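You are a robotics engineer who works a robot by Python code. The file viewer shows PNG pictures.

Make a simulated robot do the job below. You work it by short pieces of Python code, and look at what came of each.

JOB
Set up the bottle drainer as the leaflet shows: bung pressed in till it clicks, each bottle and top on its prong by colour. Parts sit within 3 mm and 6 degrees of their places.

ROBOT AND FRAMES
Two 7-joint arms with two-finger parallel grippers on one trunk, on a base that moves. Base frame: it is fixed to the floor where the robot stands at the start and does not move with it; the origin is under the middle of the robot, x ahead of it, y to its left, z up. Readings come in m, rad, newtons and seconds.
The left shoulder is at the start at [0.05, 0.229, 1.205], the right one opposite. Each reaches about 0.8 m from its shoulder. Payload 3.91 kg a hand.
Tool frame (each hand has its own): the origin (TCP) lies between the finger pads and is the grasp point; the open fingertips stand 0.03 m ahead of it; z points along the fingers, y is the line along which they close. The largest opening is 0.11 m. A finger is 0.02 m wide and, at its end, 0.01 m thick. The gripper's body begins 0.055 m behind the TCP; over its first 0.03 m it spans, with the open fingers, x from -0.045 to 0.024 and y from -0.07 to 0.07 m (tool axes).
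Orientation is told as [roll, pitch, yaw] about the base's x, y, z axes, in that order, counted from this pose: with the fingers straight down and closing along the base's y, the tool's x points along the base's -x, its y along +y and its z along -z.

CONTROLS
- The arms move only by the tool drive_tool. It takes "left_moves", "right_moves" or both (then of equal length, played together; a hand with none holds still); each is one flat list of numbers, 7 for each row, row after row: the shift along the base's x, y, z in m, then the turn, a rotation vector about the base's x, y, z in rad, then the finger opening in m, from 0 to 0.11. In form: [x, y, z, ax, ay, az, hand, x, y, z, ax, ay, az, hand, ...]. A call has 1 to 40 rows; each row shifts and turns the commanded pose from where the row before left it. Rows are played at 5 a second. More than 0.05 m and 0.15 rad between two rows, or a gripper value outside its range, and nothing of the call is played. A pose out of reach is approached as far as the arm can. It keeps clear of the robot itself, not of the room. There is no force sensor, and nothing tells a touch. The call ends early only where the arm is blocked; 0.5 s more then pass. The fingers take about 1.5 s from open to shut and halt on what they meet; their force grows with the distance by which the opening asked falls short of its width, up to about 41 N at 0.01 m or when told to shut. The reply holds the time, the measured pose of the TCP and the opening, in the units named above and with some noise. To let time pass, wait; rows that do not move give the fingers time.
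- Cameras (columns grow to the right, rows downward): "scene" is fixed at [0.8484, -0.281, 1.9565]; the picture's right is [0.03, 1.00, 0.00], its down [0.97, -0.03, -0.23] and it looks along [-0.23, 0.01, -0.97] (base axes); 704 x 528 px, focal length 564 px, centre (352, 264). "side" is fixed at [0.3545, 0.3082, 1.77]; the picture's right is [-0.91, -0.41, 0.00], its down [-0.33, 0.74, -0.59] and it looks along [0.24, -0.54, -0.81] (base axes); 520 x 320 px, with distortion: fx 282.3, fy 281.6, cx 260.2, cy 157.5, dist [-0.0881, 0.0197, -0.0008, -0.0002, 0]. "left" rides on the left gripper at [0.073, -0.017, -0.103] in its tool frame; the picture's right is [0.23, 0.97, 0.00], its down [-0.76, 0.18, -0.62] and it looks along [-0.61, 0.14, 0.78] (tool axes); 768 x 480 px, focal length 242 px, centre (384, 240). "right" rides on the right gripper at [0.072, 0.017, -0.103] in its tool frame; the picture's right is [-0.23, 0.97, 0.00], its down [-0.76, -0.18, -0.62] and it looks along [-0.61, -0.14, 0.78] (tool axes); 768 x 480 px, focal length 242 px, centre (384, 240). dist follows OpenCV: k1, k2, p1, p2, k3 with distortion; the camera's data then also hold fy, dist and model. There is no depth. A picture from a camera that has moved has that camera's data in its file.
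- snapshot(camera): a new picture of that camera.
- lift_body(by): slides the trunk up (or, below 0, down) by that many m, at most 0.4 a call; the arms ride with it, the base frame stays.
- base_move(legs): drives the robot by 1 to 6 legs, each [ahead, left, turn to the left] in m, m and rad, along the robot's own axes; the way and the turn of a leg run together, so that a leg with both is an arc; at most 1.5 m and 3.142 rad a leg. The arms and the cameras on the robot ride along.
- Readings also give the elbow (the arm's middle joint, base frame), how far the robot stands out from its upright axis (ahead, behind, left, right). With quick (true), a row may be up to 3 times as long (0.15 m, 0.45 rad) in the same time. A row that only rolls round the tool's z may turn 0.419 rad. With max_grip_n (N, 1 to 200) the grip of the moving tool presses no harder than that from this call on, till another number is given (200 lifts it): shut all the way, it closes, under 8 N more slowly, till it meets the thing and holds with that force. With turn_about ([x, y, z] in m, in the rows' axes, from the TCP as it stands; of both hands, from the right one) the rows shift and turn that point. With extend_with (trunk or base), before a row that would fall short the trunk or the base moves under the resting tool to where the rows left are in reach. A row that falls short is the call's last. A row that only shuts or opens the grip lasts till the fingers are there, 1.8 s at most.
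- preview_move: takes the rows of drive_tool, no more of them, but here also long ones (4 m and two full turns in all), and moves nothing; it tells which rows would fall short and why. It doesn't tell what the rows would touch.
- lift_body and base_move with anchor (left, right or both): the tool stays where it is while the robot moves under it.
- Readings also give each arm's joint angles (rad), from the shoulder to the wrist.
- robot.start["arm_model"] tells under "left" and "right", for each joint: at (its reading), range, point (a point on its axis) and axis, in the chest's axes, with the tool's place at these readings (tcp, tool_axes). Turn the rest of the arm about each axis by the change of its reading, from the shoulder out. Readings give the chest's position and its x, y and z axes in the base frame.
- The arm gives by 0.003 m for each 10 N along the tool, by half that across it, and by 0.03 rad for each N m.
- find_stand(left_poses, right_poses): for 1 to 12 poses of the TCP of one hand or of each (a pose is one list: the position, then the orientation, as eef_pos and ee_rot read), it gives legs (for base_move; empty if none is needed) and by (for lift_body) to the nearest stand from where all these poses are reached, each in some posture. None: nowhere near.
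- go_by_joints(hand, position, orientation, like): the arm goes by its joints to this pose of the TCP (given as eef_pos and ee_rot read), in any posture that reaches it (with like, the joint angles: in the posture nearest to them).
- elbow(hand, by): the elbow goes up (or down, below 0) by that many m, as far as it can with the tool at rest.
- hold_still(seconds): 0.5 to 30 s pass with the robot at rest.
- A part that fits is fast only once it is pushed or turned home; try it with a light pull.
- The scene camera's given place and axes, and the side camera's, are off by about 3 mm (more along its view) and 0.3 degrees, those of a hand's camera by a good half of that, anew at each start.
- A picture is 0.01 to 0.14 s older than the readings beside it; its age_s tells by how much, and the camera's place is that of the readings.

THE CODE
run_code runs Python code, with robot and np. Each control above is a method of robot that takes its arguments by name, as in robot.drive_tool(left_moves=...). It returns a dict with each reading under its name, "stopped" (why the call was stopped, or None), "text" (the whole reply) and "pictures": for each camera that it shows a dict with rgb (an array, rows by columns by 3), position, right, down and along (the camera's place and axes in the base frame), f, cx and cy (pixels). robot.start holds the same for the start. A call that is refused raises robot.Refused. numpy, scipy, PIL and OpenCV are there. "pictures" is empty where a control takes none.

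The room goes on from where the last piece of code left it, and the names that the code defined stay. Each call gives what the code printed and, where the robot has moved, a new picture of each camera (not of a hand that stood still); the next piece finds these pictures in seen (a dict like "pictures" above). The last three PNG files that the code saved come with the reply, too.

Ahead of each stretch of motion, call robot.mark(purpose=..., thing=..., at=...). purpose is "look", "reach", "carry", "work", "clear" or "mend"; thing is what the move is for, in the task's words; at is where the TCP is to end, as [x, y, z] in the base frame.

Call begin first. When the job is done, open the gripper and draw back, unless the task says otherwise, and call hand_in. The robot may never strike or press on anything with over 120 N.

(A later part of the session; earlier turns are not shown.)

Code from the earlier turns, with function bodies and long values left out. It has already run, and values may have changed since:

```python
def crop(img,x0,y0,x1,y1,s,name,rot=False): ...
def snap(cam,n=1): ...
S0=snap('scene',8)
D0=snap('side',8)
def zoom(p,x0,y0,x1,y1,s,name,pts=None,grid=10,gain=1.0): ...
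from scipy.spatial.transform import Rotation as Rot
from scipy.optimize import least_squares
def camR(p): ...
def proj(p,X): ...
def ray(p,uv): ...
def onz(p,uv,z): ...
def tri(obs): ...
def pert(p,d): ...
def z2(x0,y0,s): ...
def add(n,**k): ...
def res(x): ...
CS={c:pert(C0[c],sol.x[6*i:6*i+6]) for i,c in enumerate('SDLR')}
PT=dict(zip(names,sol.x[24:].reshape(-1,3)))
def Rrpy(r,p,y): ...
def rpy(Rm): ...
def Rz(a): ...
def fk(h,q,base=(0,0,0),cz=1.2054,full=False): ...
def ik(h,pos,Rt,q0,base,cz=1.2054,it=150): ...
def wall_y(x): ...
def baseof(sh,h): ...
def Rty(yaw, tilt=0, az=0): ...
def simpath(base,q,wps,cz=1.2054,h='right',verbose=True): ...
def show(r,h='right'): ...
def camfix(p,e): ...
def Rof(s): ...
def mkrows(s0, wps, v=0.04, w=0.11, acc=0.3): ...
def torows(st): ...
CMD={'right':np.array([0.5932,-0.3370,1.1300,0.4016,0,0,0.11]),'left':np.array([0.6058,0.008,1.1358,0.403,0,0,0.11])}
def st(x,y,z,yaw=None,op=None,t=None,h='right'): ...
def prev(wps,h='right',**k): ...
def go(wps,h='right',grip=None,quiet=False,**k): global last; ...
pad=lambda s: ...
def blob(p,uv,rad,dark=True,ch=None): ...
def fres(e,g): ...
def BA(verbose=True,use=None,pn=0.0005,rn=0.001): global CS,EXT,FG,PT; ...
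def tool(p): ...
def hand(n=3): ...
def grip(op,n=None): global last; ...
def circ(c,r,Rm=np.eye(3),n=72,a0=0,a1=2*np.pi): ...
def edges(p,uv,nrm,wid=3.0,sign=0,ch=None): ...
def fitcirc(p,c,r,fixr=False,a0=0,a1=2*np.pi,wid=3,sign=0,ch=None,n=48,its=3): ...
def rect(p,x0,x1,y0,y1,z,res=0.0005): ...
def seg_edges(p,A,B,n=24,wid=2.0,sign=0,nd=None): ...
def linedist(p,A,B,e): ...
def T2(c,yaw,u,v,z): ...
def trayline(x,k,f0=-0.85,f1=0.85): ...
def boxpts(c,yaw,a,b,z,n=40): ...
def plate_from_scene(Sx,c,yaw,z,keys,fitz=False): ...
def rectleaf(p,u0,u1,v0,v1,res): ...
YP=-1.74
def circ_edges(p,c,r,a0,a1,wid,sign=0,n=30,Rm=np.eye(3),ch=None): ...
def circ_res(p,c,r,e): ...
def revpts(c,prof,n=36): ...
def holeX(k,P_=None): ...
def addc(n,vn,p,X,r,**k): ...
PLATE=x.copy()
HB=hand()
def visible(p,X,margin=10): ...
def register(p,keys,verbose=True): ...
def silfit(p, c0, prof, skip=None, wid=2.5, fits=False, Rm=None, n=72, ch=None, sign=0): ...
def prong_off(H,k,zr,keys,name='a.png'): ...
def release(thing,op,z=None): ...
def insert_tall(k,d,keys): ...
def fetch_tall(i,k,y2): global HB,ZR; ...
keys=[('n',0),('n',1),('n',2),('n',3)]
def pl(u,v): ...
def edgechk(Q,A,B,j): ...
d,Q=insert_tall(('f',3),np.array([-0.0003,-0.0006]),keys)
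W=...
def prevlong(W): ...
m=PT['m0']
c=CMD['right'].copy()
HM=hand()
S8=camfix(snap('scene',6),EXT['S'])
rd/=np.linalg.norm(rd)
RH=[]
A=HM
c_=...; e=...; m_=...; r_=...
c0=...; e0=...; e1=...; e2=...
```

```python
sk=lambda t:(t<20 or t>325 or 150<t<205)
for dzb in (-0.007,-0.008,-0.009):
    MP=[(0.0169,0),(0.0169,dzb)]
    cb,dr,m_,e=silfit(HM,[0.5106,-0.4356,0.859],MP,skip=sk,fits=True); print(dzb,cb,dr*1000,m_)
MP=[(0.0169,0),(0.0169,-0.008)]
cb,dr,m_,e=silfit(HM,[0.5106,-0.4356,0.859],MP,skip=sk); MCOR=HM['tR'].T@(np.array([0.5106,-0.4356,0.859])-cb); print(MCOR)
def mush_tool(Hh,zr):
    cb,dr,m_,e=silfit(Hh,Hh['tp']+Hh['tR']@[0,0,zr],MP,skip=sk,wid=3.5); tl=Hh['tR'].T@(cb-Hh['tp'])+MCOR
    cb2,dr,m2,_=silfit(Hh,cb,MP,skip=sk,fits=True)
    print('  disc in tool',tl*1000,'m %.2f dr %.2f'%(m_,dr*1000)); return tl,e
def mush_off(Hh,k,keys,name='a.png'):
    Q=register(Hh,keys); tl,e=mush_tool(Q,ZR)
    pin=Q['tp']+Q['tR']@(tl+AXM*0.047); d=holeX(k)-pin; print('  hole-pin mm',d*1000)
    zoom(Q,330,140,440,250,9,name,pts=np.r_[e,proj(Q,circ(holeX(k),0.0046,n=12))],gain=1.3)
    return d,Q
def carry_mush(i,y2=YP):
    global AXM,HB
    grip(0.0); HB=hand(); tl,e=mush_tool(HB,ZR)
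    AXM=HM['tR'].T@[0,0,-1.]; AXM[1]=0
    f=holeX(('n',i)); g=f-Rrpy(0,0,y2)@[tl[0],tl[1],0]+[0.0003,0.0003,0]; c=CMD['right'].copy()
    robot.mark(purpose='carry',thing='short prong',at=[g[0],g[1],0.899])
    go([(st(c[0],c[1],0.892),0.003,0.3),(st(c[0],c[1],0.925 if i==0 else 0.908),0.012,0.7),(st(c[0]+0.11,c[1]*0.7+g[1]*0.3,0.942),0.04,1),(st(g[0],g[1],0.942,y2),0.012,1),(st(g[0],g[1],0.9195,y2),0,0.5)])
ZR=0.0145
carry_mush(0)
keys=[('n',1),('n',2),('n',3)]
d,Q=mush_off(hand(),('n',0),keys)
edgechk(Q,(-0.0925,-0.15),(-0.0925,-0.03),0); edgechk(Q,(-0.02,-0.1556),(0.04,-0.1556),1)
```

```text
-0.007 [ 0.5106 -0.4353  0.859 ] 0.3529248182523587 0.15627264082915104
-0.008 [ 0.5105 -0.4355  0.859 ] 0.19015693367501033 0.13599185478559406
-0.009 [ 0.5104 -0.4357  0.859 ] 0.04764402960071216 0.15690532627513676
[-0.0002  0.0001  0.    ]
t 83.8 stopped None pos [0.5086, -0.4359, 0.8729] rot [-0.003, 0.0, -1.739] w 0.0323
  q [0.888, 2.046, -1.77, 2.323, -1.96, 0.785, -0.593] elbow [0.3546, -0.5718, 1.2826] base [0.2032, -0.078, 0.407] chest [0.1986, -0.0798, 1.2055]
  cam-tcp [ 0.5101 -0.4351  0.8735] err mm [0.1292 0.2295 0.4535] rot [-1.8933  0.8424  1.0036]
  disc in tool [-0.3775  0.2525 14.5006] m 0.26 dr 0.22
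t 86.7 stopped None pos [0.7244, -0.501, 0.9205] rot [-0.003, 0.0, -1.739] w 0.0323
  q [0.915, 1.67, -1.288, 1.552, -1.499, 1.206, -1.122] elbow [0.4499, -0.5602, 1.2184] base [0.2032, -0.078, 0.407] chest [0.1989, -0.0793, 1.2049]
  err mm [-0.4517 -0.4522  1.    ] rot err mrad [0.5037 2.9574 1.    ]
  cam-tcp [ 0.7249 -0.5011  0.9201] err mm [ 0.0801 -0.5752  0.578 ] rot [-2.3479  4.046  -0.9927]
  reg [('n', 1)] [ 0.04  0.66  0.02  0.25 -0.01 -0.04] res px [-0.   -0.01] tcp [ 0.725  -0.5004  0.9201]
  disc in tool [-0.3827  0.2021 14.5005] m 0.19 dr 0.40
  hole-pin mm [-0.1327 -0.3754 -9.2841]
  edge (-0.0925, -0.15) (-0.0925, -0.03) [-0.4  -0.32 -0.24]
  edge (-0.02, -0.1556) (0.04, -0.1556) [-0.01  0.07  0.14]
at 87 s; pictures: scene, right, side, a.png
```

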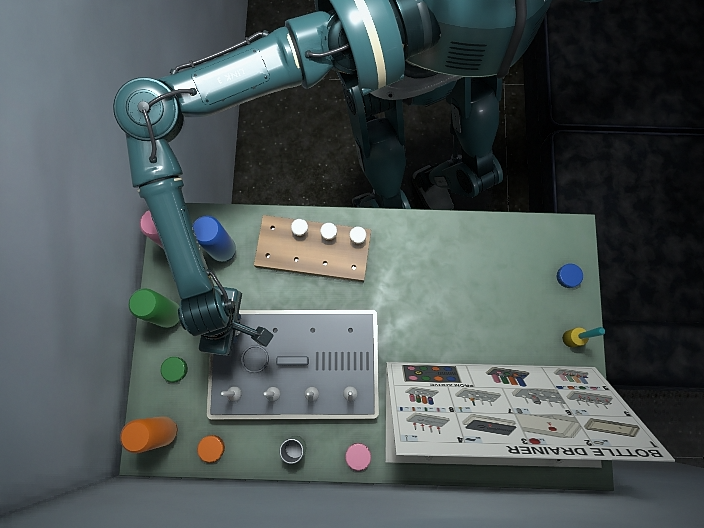

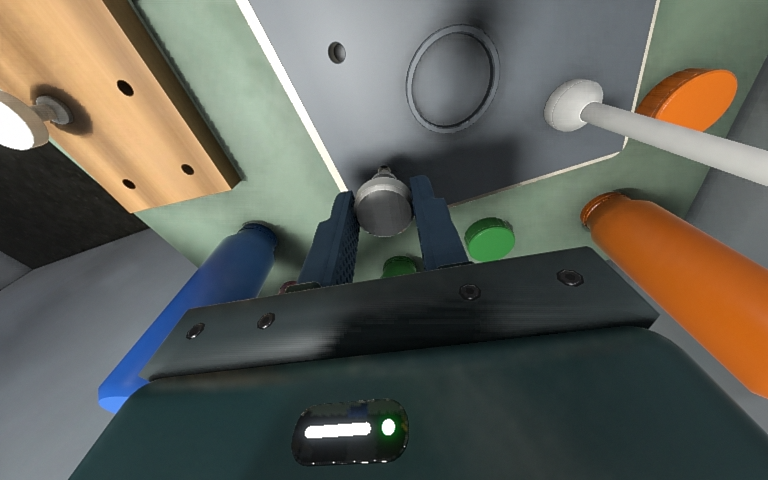

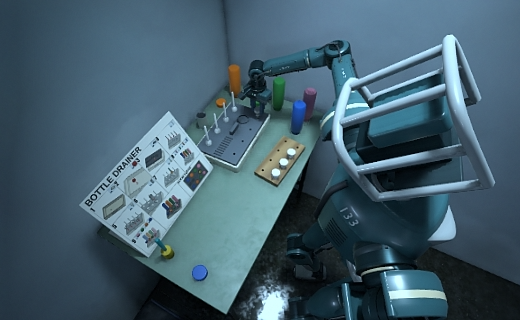

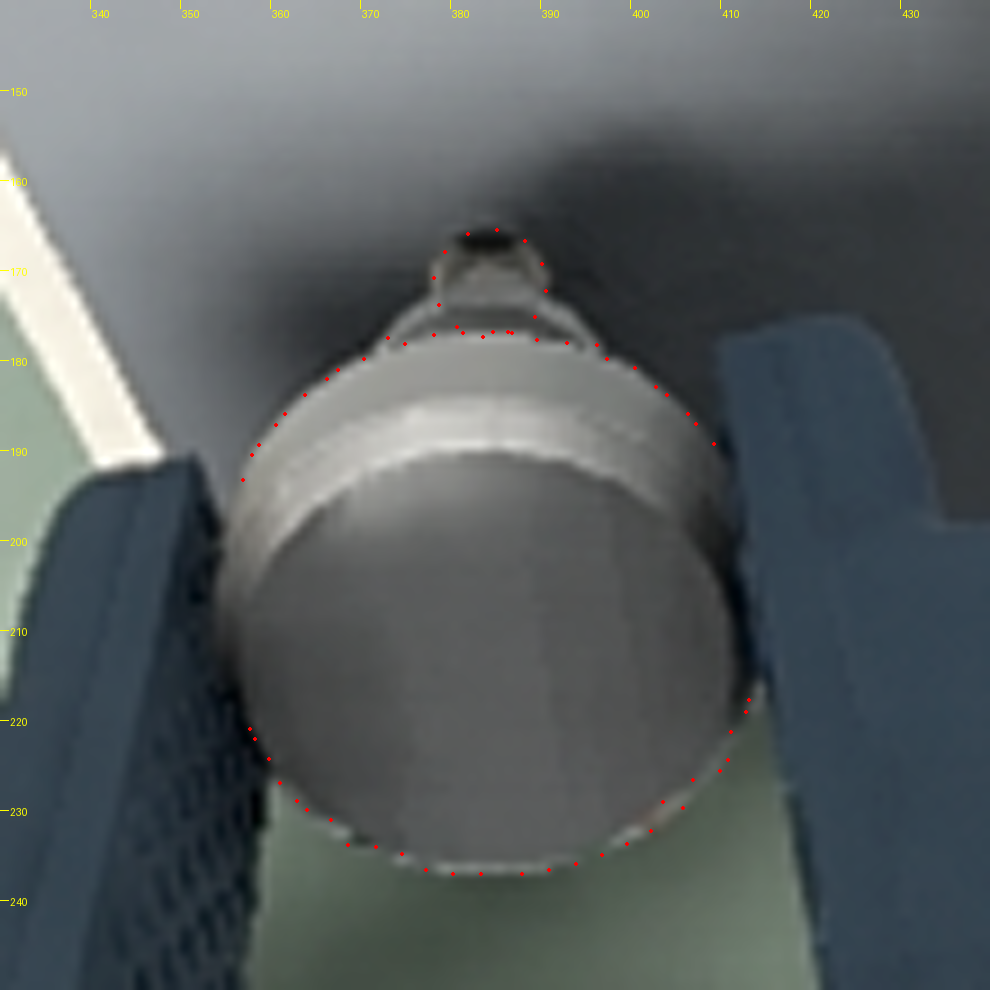

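```python
def insert_mush(i,d,keys):
    c=CMD['right'].copy(); f=holeX(('n',i))
    robot.mark(purpose='work',thing='short prong',at=[f[0],f[1],0.899])
    go([(st(c[0]+d[0],c[1]+d[1],0.916),0.001,0.08),(st(c[0]+d[0],c[1]+d[1],0.896),0,0.12)])
    d,Q=mush_off(hand(),('n',i),keys,'b.png')
    assert d[2]>0.0102 and np.linalg.norm(d[:2])<0.0015
    return d,Q
def fetch_mush(i):
    global HM,ZR
    m=PT['m%d'%i]; c=CMD['right'].copy()
    robot.mark(purpose='reach',thing='short prong',at=[m[0],m[1],0.873])
    x,y=m[0]+0.0004,m[1]+0.0003
    go([(st(c[0],c[1],0.938),0.012,0.7),(st(x+0.11,y*0.65+c[1]*0.35,0.938),0.05,1),(st(x,y,0.907,YP),0.008,0.9),(st(x,y,0.873,YP),0,0.5)],quiet=True)
    HM=hand(); ZR=0.5*(HM['tp'][2]+0.8735)-0.859
    tl,e=mush_tool(HM,ZR); assert abs(tl[0])<0.003 and abs(tl[1])<0.002
insert_mush(0,d,keys)
release('short prong',0.05)
fetch_mush(1); carry_mush(1)
keys=[('n',2),('n',3)]
d,Q=mush_off(hand(),('n',1),keys)
edgechk(Q,(-0.0925,-0.05),(-0.0925,0.04),0)
```

```text
t 88.0 stopped None pos [0.7239, -0.5012, 0.8981] rot [-0.003, 0.0, -1.739] w 0.0323
  q [0.883, 1.642, -1.316, 1.529, -1.501, 1.147, -1.124] elbow [0.4545, -0.5573, 1.2095] base [0.2032, -0.078, 0.407] chest [0.1986, -0.0792, 1.205]
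  err mm [-0.819  -0.2768  2.1   ] rot err mrad [0.5037 2.9574 1.    ]
  cam-tcp [ 0.7244 -0.5012  0.8981] err mm [-0.3054 -0.2816  2.1485] rot [-0.6737  3.5327  0.8972]
  reg [('n', 1)] [-0.16  0.75  0.07  0.25  0.06 -0.04] res px [-0. -0.] tcp [ 0.7242 -0.5004  0.8982]
  disc in tool [-0.3917  0.1993 14.5003] m 0.28 dr 0.42
  hole-pin mm [ 0.5702 -0.4785 12.6007]
  cam-tcp [ 0.5205 -0.3762  0.8736] err mm [0.4542 0.3166 0.5708] rot [-0.788   4.0294  0.7494]
  disc in tool [ 0.2288  0.4914 14.5337] m 0.25 dr 0.16
t 93.5 stopped None pos [0.5185, -0.3762, 0.8739] rot [-0.005, -0.003, -1.741] w 0.0322
  q [0.827, 1.894, -1.641, 2.409, -2.059, 0.902, -0.323] elbow [0.3985, -0.569, 1.2559] base [0.2032, -0.078, 0.407] chest [0.1988, -0.0793, 1.2048]
  cam-tcp [ 0.5204 -0.3764  0.8739] err mm [0.3643 0.1091 0.8729] rot [-0.9477  3.7276  0.4387]
  disc in tool [ 0.5812  0.3789 14.5336] m 0.26 dr 0.20
t 96.2 stopped None pos [0.7259, -0.4267, 0.919] rot [0.0, 0.0, -1.739] w 0.0322
  q [0.932, 1.593, -1.241, 1.703, -1.599, 1.264, -0.883] elbow [0.4686, -0.5498, 1.2025] base [0.2032, -0.078, 0.407] chest [0.1996, -0.0803, 1.2037]
  err mm [-0.8961  0.9353 -0.5   ] rot err mrad [0. 0. 1.]
  cam-tcp [ 0.7252 -0.4263  0.9211] err mm [-1.607   1.3508  1.5958] rot [-1.7136 -0.7305 -0.0694]
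  reg [('n', 2)] [ 1.06 -0.92 -0.2  -0.36 -0.42  0.03] res px [0.02 0.  ] tcp [ 0.7263 -0.4272  0.9209]
  disc in tool [ 0.4781  0.3344 14.5348] m 0.36 dr 0.21
  hole-pin mm [  0.1805  -0.543  -10.0763]
  edge (-0.0925, -0.05) (-0.0925, 0.04) [-0.41 -0.38 -0.29]
at 96 s; pictures: scene, right, side, b.png, a.png
```

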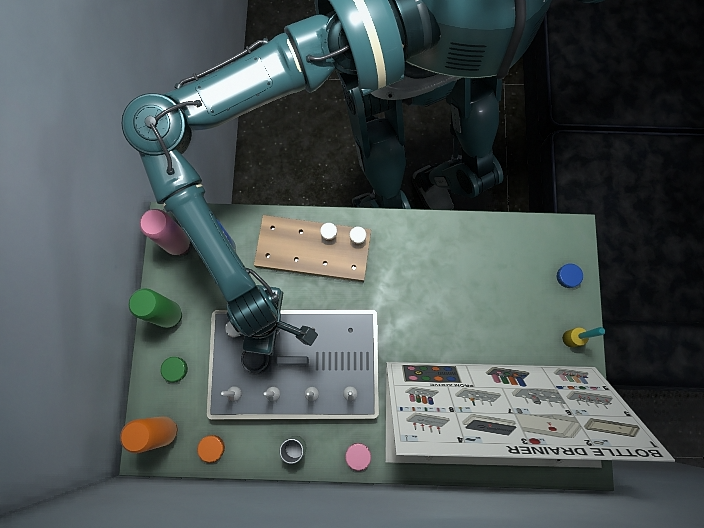

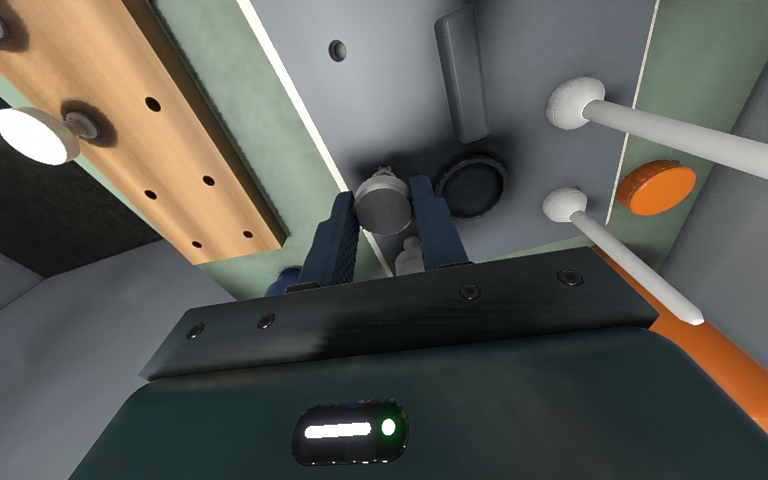

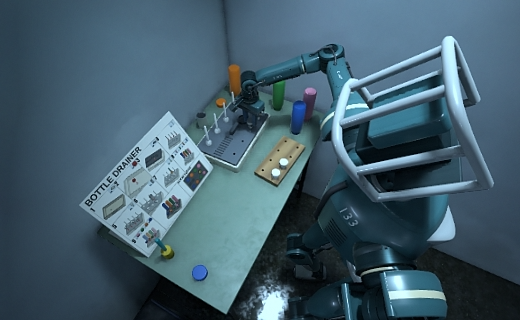

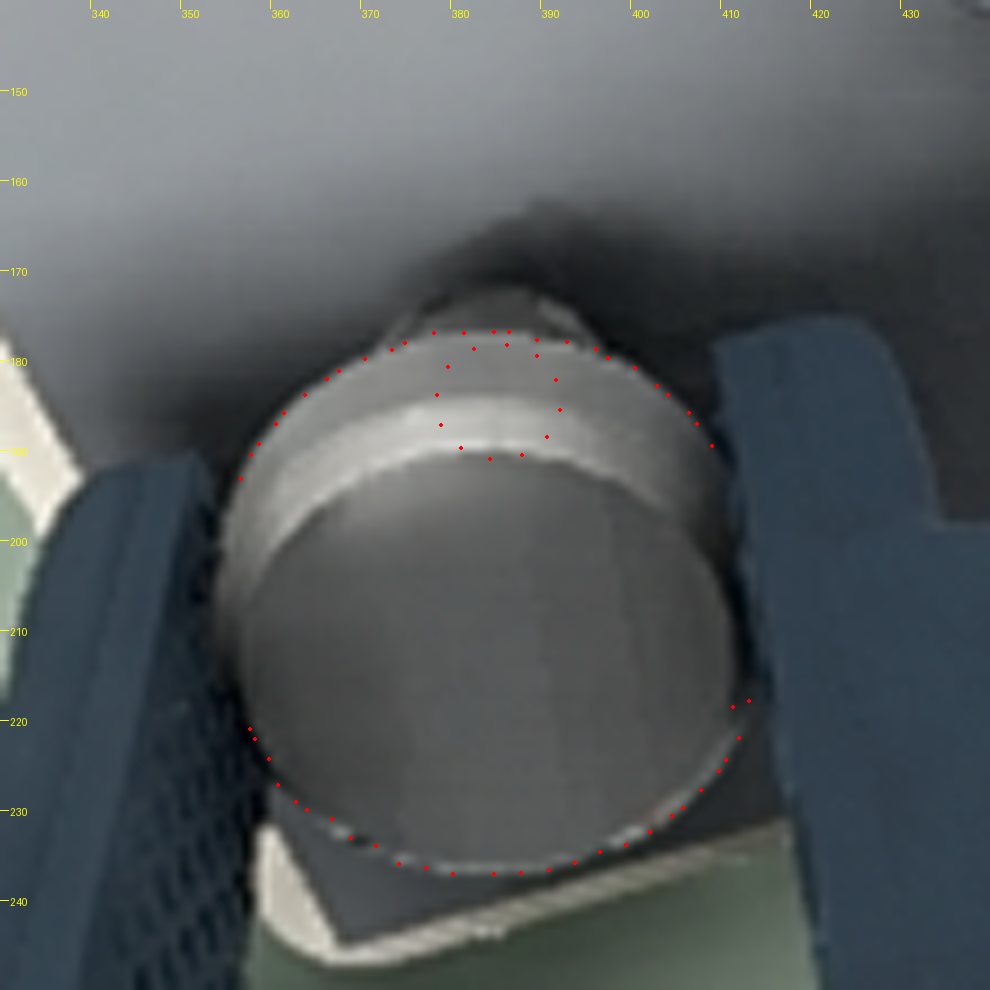

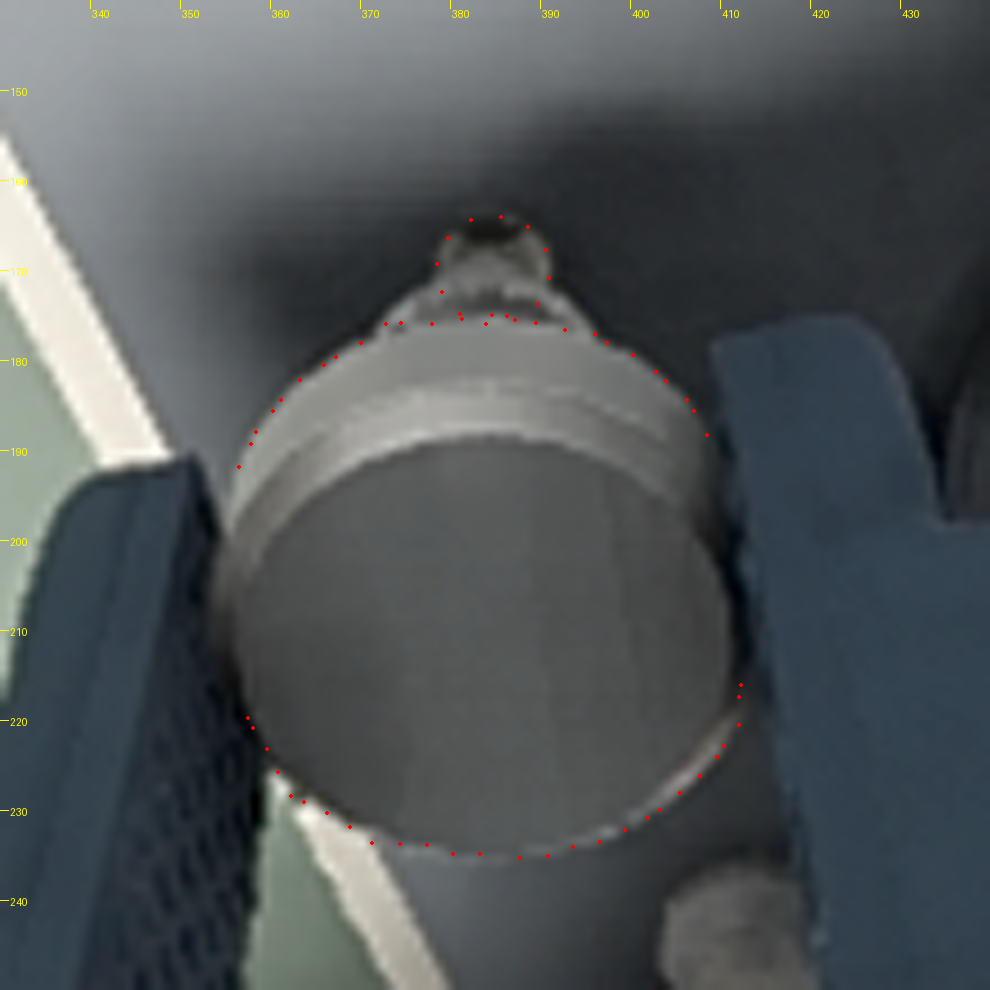

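```python
insert_mush(1,d*0.6,keys)
release('short prong',0.05)
fetch_mush(2); carry_mush(2)
keys=[('n',3)]
d,Q=mush_off(hand(),('n',2),keys)
edgechk(Q,(-0.0925,0.02),(-0.0925,0.1),0)
```

```text
t 97.7 stopped None pos [0.7263, -0.4273, 0.8972] rot [0.002, 0.0, -1.74] w 0.0322
  q [0.897, 1.569, -1.264, 1.676, -1.613, 1.206, -0.887] elbow [0.4745, -0.5494, 1.1946] base [0.2032, -0.078, 0.407] chest [0.1974, -0.0795, 1.2031]
  err mm [-0.6043  0.6611  1.2   ] rot err mrad [-0.3368 -1.9714 -0.    ]
  cam-tcp [ 0.7268 -0.4263  0.8982] err mm [-0.0924  1.6142  2.171 ] rot [-0.8071 -2.9165 -1.5919]
  reg [('n', 2)] [-0.67 -1.55  0.02 -0.52  0.22  0.1 ] res px [-0.    0.01] tcp [ 0.7261 -0.4279  0.8982]
  disc in tool [ 0.512   0.3461 14.5358] m 0.35 dr 0.18
  hole-pin mm [ 0.2358  0.0914 12.6049]
  cam-tcp [ 0.5298 -0.3169  0.8722] err mm [-0.293   0.4343 -0.8124] rot [-1.0429  0.5715 -1.1948]
  disc in tool [ 0.1964  0.1428 13.8437] m 0.22 dr 0.20
t 103.1 stopped None pos [0.5275, -0.318, 0.8716] rot [0.0, 0.0, -1.74] w 0.0323
  q [0.771, 1.695, -1.496, 2.447, -2.11, 1.061, -0.098] elbow [0.4443, -0.564, 1.2168] base [0.2032, -0.078, 0.407] chest [0.1981, -0.0789, 1.2039]
  cam-tcp [ 0.5294 -0.3171  0.8723] err mm [-0.6872  0.2387 -0.7169] rot [-1.0427  0.4171 -1.3446]
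  disc in tool [ 0.4277  0.3078 13.8434] m 0.29 dr 0.23
t 105.8 stopped None pos [0.7284, -0.3516, 0.9195] rot [0.0, 0.0, -1.74] w 0.0323
  q [0.977, 1.456, -1.236, 1.784, -1.689, 1.337, -0.668] elbow [0.4967, -0.5322, 1.1801] base [0.2032, -0.078, 0.407] chest [0.1986, -0.0799, 1.2073]
  err mm [-0.7226  2.0596  0.    ] rot err mrad [0. 0. 0.]
  cam-tcp [ 0.7289 -0.3549  0.9208] err mm [-0.2122 -1.2181  1.2816] rot [0.4415 0.4047 0.5017]
  reg [('n', 3)] [ 0.16  1.18  0.03  0.46 -0.06 -0.07] res px [-0.   -0.01] tcp [ 0.7291 -0.3536  0.9208]
  disc in tool [ 0.405   0.2395 13.8446] m 0.21 dr 0.17
  hole-pin mm [ -0.1702  -0.408  -10.6403]
  edge (-0.0925, 0.02) (-0.0925, 0.1) [-0.42 -0.35 -0.29]
at 106 s; pictures: scene, right, side, b.png, a.png
```

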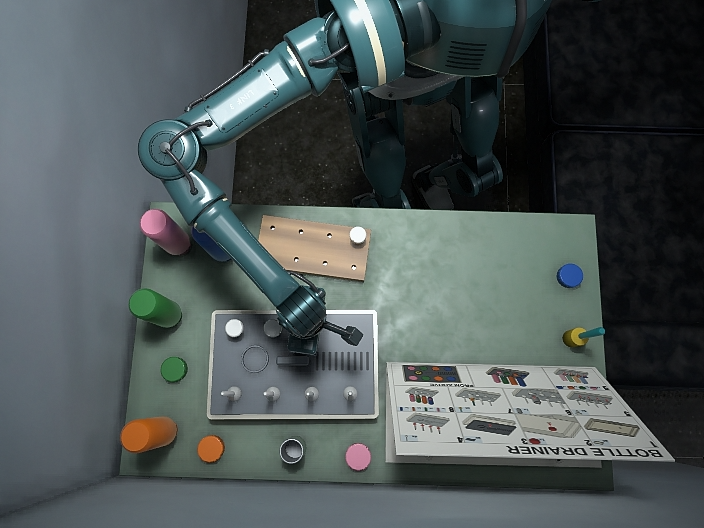

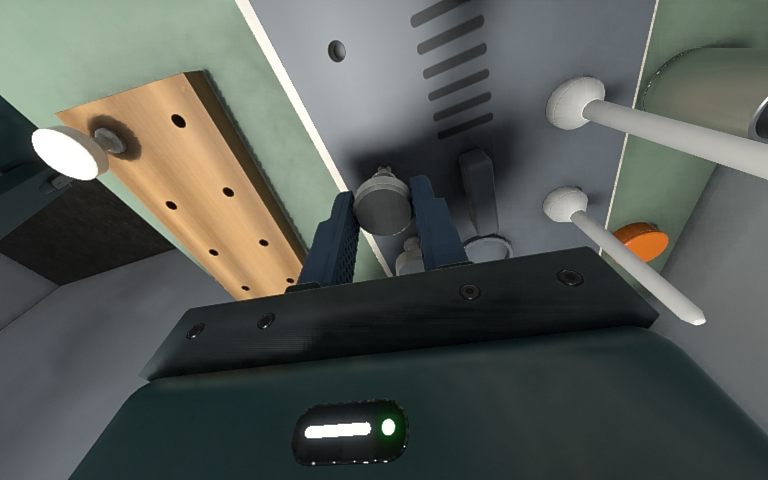

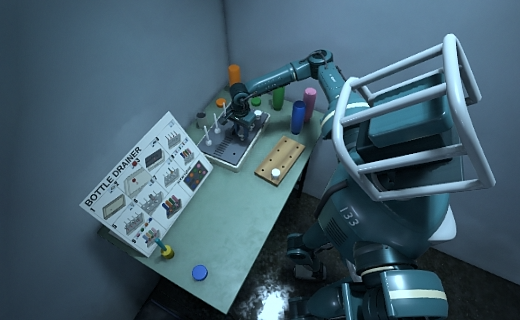

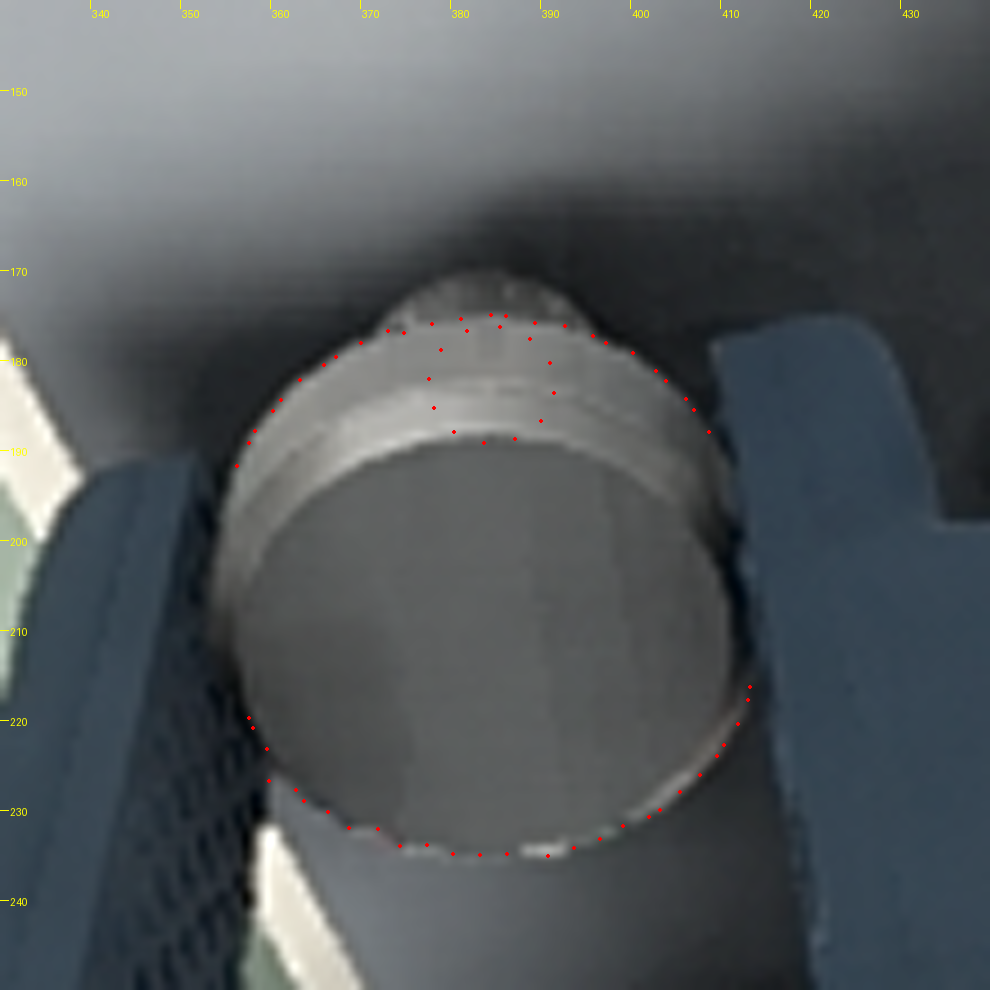

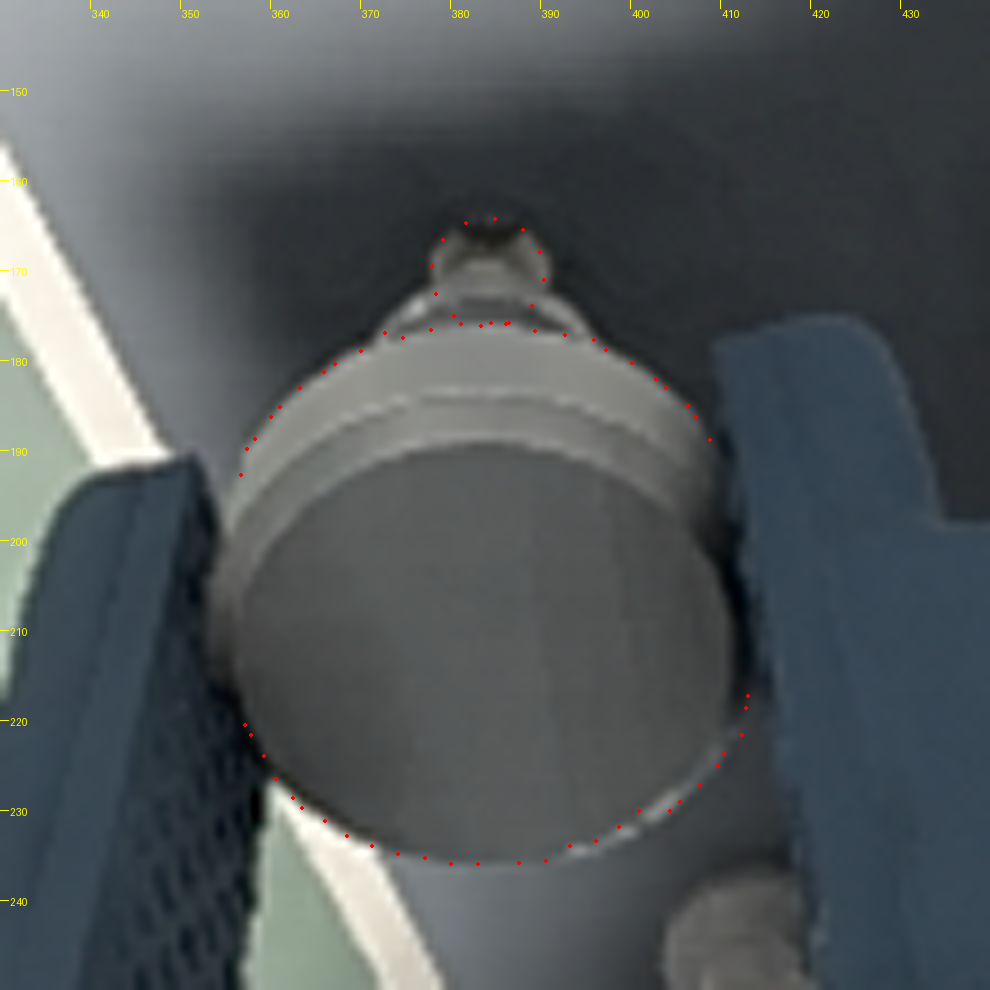

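```python
insert_mush(2,d*0.7,keys)
release('short prong',0.05)
fetch_mush(3); carry_mush(3)
_register=register
def register_edges(p,segs,circs=(),verbose=True):
    q=p
    for it in range(2):
        E=[seg_edges(q,pl(*A),pl(*B),n=12,wid=3.0 if it==0 else 1.5,sign=sg,nd=nd)[0] for A,B,sg,nd in segs]
        f=lambda d:np.r_[np.concatenate([linedist(pert(p,d),pl(*A),pl(*B),e) for (A,B,_,_),e in zip(segs,E)])/0.5,d[:3]/0.001,d[3:]/0.0015]
        s=least_squares(f,np.zeros(6),x_scale=0.001,loss='soft_l1'); q=pert(p,s.x)
    dR=Rot.from_rotvec(s.x[3:]).as_matrix(); q['tR']=dR@p['tR']; q['tp']=q['position']+dR@(p['tp']-p['position'])
    print('  reg edges',np.round(s.x*1000,2),'med res px %.2f'%(np.median(np.abs(s.fun[:-6]))*0.5),'tcp',q['tp']); return q
SEG3=[((-0.0928,0.115),(-0.0928,0.15),1,(-1,0,0)),((-0.085,0.1554),(0.06,0.1554),-1,(0,1,0))]
register=lambda p,keys,verbose=True:register_edges(p,SEG3)
H=hand(); d,Q=mush_off(H,('n',3),[])
zoom(Q,250,40,680,230,3.5,'c.png',pts=proj(Q,np.r_[boxpts(pl(0.00295,0)[:2],PLATE[2],0.09545,0.1556,PLATE[3]),circ(holeX(('f',3)),0.0133,n=24)]))
```

```text
t 107.2 stopped None pos [0.7273, -0.3529, 0.8974] rot [0.0, 0.0, -1.74] w 0.0323
  q [0.941, 1.435, -1.255, 1.756, -1.712, 1.283, -0.668] elbow [0.5059, -0.5302, 1.1734] base [0.2032, -0.078, 0.407] chest [0.1983, -0.0798, 1.2073]
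  err mm [-1.7034  1.0453  1.4   ] rot err mrad [0. 0. 0.]
  cam-tcp [ 0.7286 -0.3537  0.8987] err mm [-0.4423  0.2662  2.6661] rot [-2.8954 -1.0924 -1.0269]
  reg [('n', 3)] [ 0.18  0.02 -0.03  0.   -0.06 -0.  ] res px [ 0. -0.] tcp [ 0.7287 -0.3537  0.8986]
  disc in tool [ 0.4359  0.2052 13.8425] m 0.24 dr 0.25
  hole-pin mm [ 0.0992 -0.1983 11.508 ]
  cam-tcp [ 0.5389 -0.2578  0.8747] err mm [-1.338   0.3902  1.6981] rot [ 0.35    0.7557 -2.2629]
  disc in tool [-0.4172  1.0197 15.0987] m 0.37 dr 0.36
t 112.7 stopped None pos [0.5379, -0.2584, 0.8737] rot [-0.001, 0.002, -1.74] w 0.0325
  q [0.733, 1.452, -1.365, 2.429, -2.124, 1.248, 0.061] elbow [0.4879, -0.5334, 1.1702] base [0.2032, -0.078, 0.407] chest [0.1986, -0.0799, 1.2073]
  cam-tcp [ 0.5389 -0.2579  0.8749] err mm [-1.295   0.3244  1.8636] rot [ 0.7132  0.4182 -2.1455]
  disc in tool [-0.4094  0.1165 15.0993] m 0.38 dr 0.35
t 115.2 stopped None pos [0.7306, -0.28, 0.9199] rot [0.0, 0.0, -1.74] w 0.0325
  q [1.047, 1.288, -1.253, 1.812, -1.752, 1.422, -0.485] elbow [0.5334, -0.5029, 1.1565] base [0.2032, -0.078, 0.407] chest [0.1982, -0.0794, 1.2041]
  err mm [-1.0826 -0.9696  0.4   ] rot err mrad [0. 0. 0.]
  cam-tcp [ 0.7319 -0.28    0.9192] err mm [ 0.2424 -0.9529 -0.2844] rot [ 0.7796 -1.0867 -1.5549]
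  reg edges [-1.16 -0.2   0.29 -0.12  0.37  0.19] med res px 0.09 tcp [ 0.7307 -0.2802  0.9195]
  disc in tool [-0.3646  0.158  15.0993] m 0.32 dr 0.19
  hole-pin mm [ 0.5494  0.8045 -8.1253]
at 115 s; pictures: scene, right, side, b.png, a.png, c.png
```

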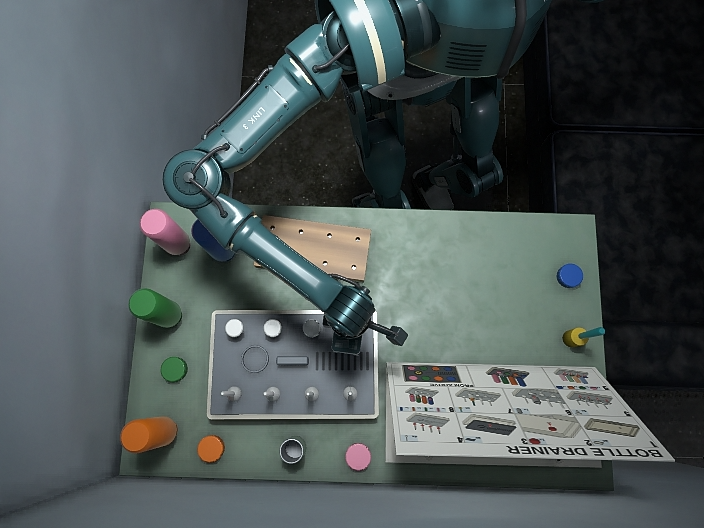

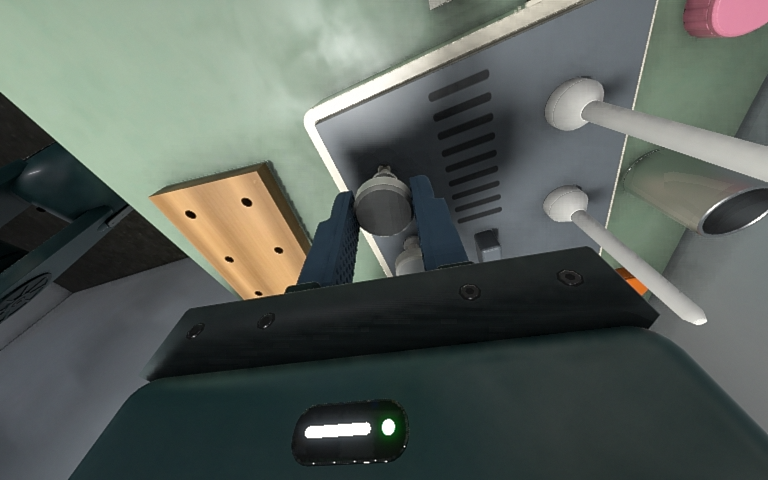

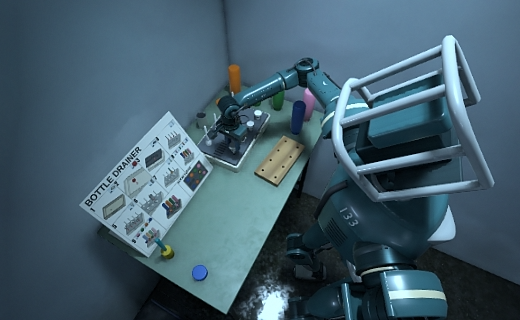

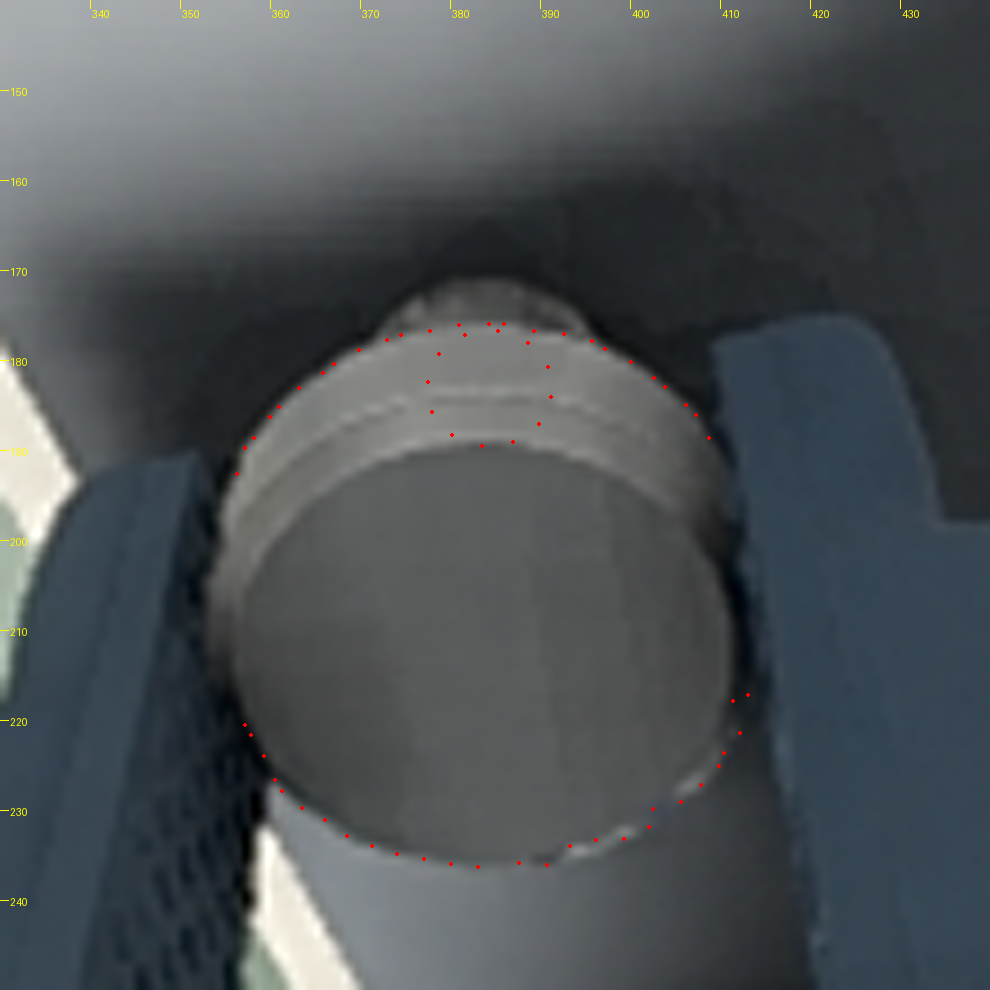

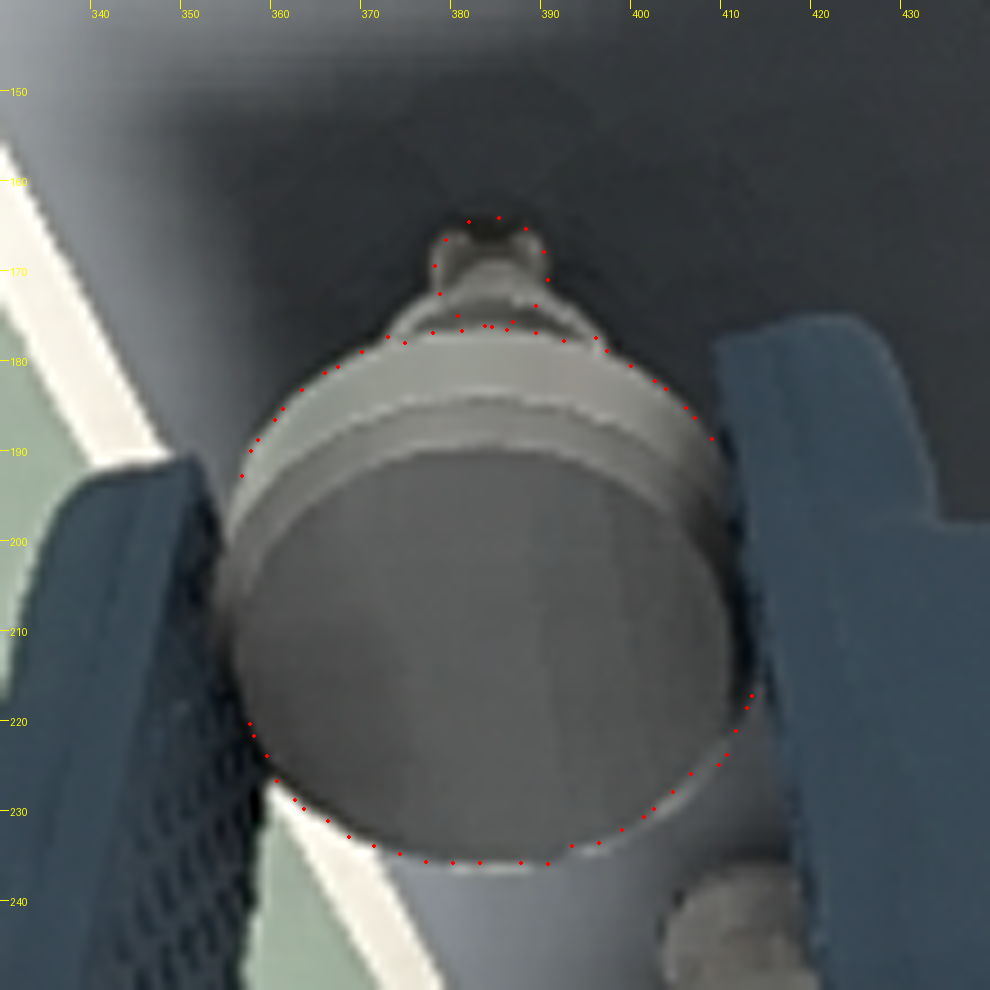

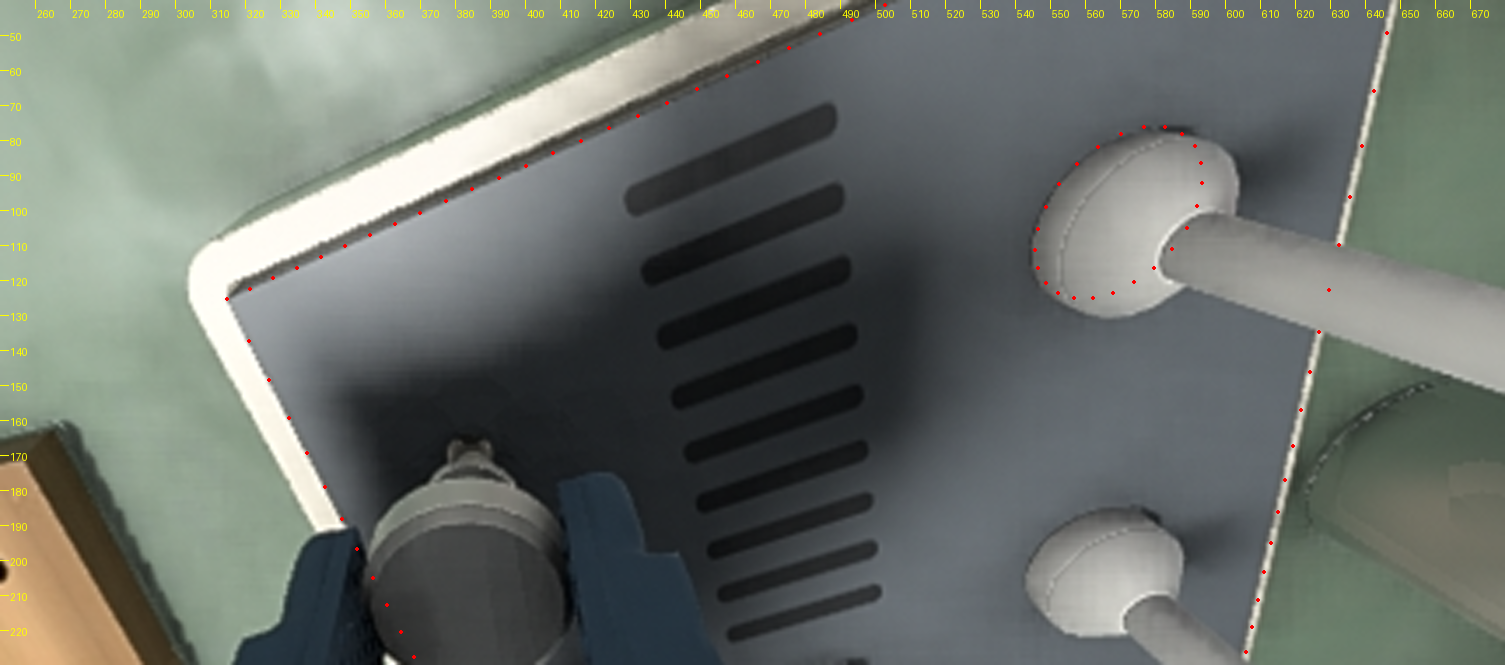

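```python
HN3=Q
d,Q=insert_mush(3,np.array([0.0003,0.0004]),[])
S9=camfix(snap('scene',6),EXT['S']); Sx=camfix(S0,EXT['S']); Dx=camfix(D0,EXT['D'])
for n in ['cup','brushtip','brushhead','bP','bB','bG','bO','capB','capG','capO']: print(n,PT[n])
for n,p in [('S',Sx),('HT',CS['HT']),('HT2',CS['HT2']),('HN3',HN3)]:
    for z in (0.876,0.879): print(n,z,fitcirc(p,np.r_[PT['cup'][:2],z],0.0225,wid=3)[:3])
zoom(CS['HT2'],80,170,250,300,8,'a.png',pts=proj(CS['HT2'],np.r_[circ(PT['cup'],0.0225),circ(np.r_[PT['cup'][:2],0.8],0.0215)]),gain=1.2)
zoom(CS['R2'],570,60,768,190,7,'c.png',pts=proj(CS['R2'],np.r_[circ(np.r_[PT['brushtip'][:2],0.85],0.0175),circ(np.r_[PT['brushtip'][:2],0.8],0.0175),circ(np.r_[PT['brushtip'][:2],0.85],0.006,n=12)]))
```

```text
t 116.8 stopped None pos [0.7305, -0.2785, 0.8984] rot [0.0, 0.002, -1.74] w 0.0325
  q [1.011, 1.267, -1.271, 1.784, -1.78, 1.374, -0.485] elbow [0.5357, -0.5023, 1.1504] base [0.2032, -0.078, 0.407] chest [0.1978, -0.0794, 1.2042]
  err mm [-1.4826  0.1304  2.4   ] rot err mrad [ 1.9714 -0.3368 -0.    ]
  cam-tcp [ 0.7313 -0.278   0.8989] err mm [-0.6661  0.6494  2.9164] rot [ 0.8496 -0.8931 -1.3847]
  reg edges [-0.02 -1.08  0.11 -0.23 -0.   -0.  ] med res px 0.11 tcp [ 0.7313 -0.2791  0.899 ]
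  disc in tool [-0.3292  0.0866 15.0993] m 0.24 dr 0.19
  hole-pin mm [ 0.0511 -0.3574 12.3577]
cup [ 0.9515 -0.3942  0.8775]
brushtip [0.757  0.1687 0.9502]
brushhead [0.7572 0.1686 0.8504]
bP [ 0.5353 -0.6335  0.97  ]
bB [ 0.5526 -0.5386  0.9703]
bG [ 0.6849 -0.6455  0.969 ]
bO [ 0.9119 -0.6468  0.9701]
capB [0.6276 0.1798 0.8187]
capG [ 0.7945 -0.6343  0.8187]
capO [ 0.947  -0.5553  0.8221]
S 0.876 (array([ 0.9518, -0.3942,  0.876 ]), np.float64(0.019339388126640145), np.float64(0.33627328577422))
S 0.879 (array([ 0.9525, -0.3933,  0.879 ]), np.float64(0.02039470496005676), np.float64(0.34923780081472755))
HT 0.876 (array([ 0.9498, -0.3939,  0.876 ]), np.float64(0.02006365698260233), np.float64(0.37905086322592707))
HT 0.879 (array([ 0.9501, -0.3949,  0.879 ]), np.float64(0.022370495700839713), np.float64(0.8328584843064306))
HT2 0.876 (array([ 0.9504, -0.3948,  0.876 ]), np.float64(0.020957398938690027), np.float64(0.7814338423375329))
HT2 0.879 (array([ 0.9483, -0.3947,  0.879 ]), np.float64(0.02286027575088271), np.float64(0.7896384494916441))
HN3 0.876 (array([ 0.9515, -0.3913,  0.876 ]), np.float64(0.021066424000945883), np.float64(0.34804307719230565))
HN3 0.879 (array([ 0.9505, -0.3925,  0.879 ]), np.float64(0.02322293073615228), np.float64(0.3762414018666019))
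at 117 s; pictures: scene, right, side, b.png, a.png, c.png
```

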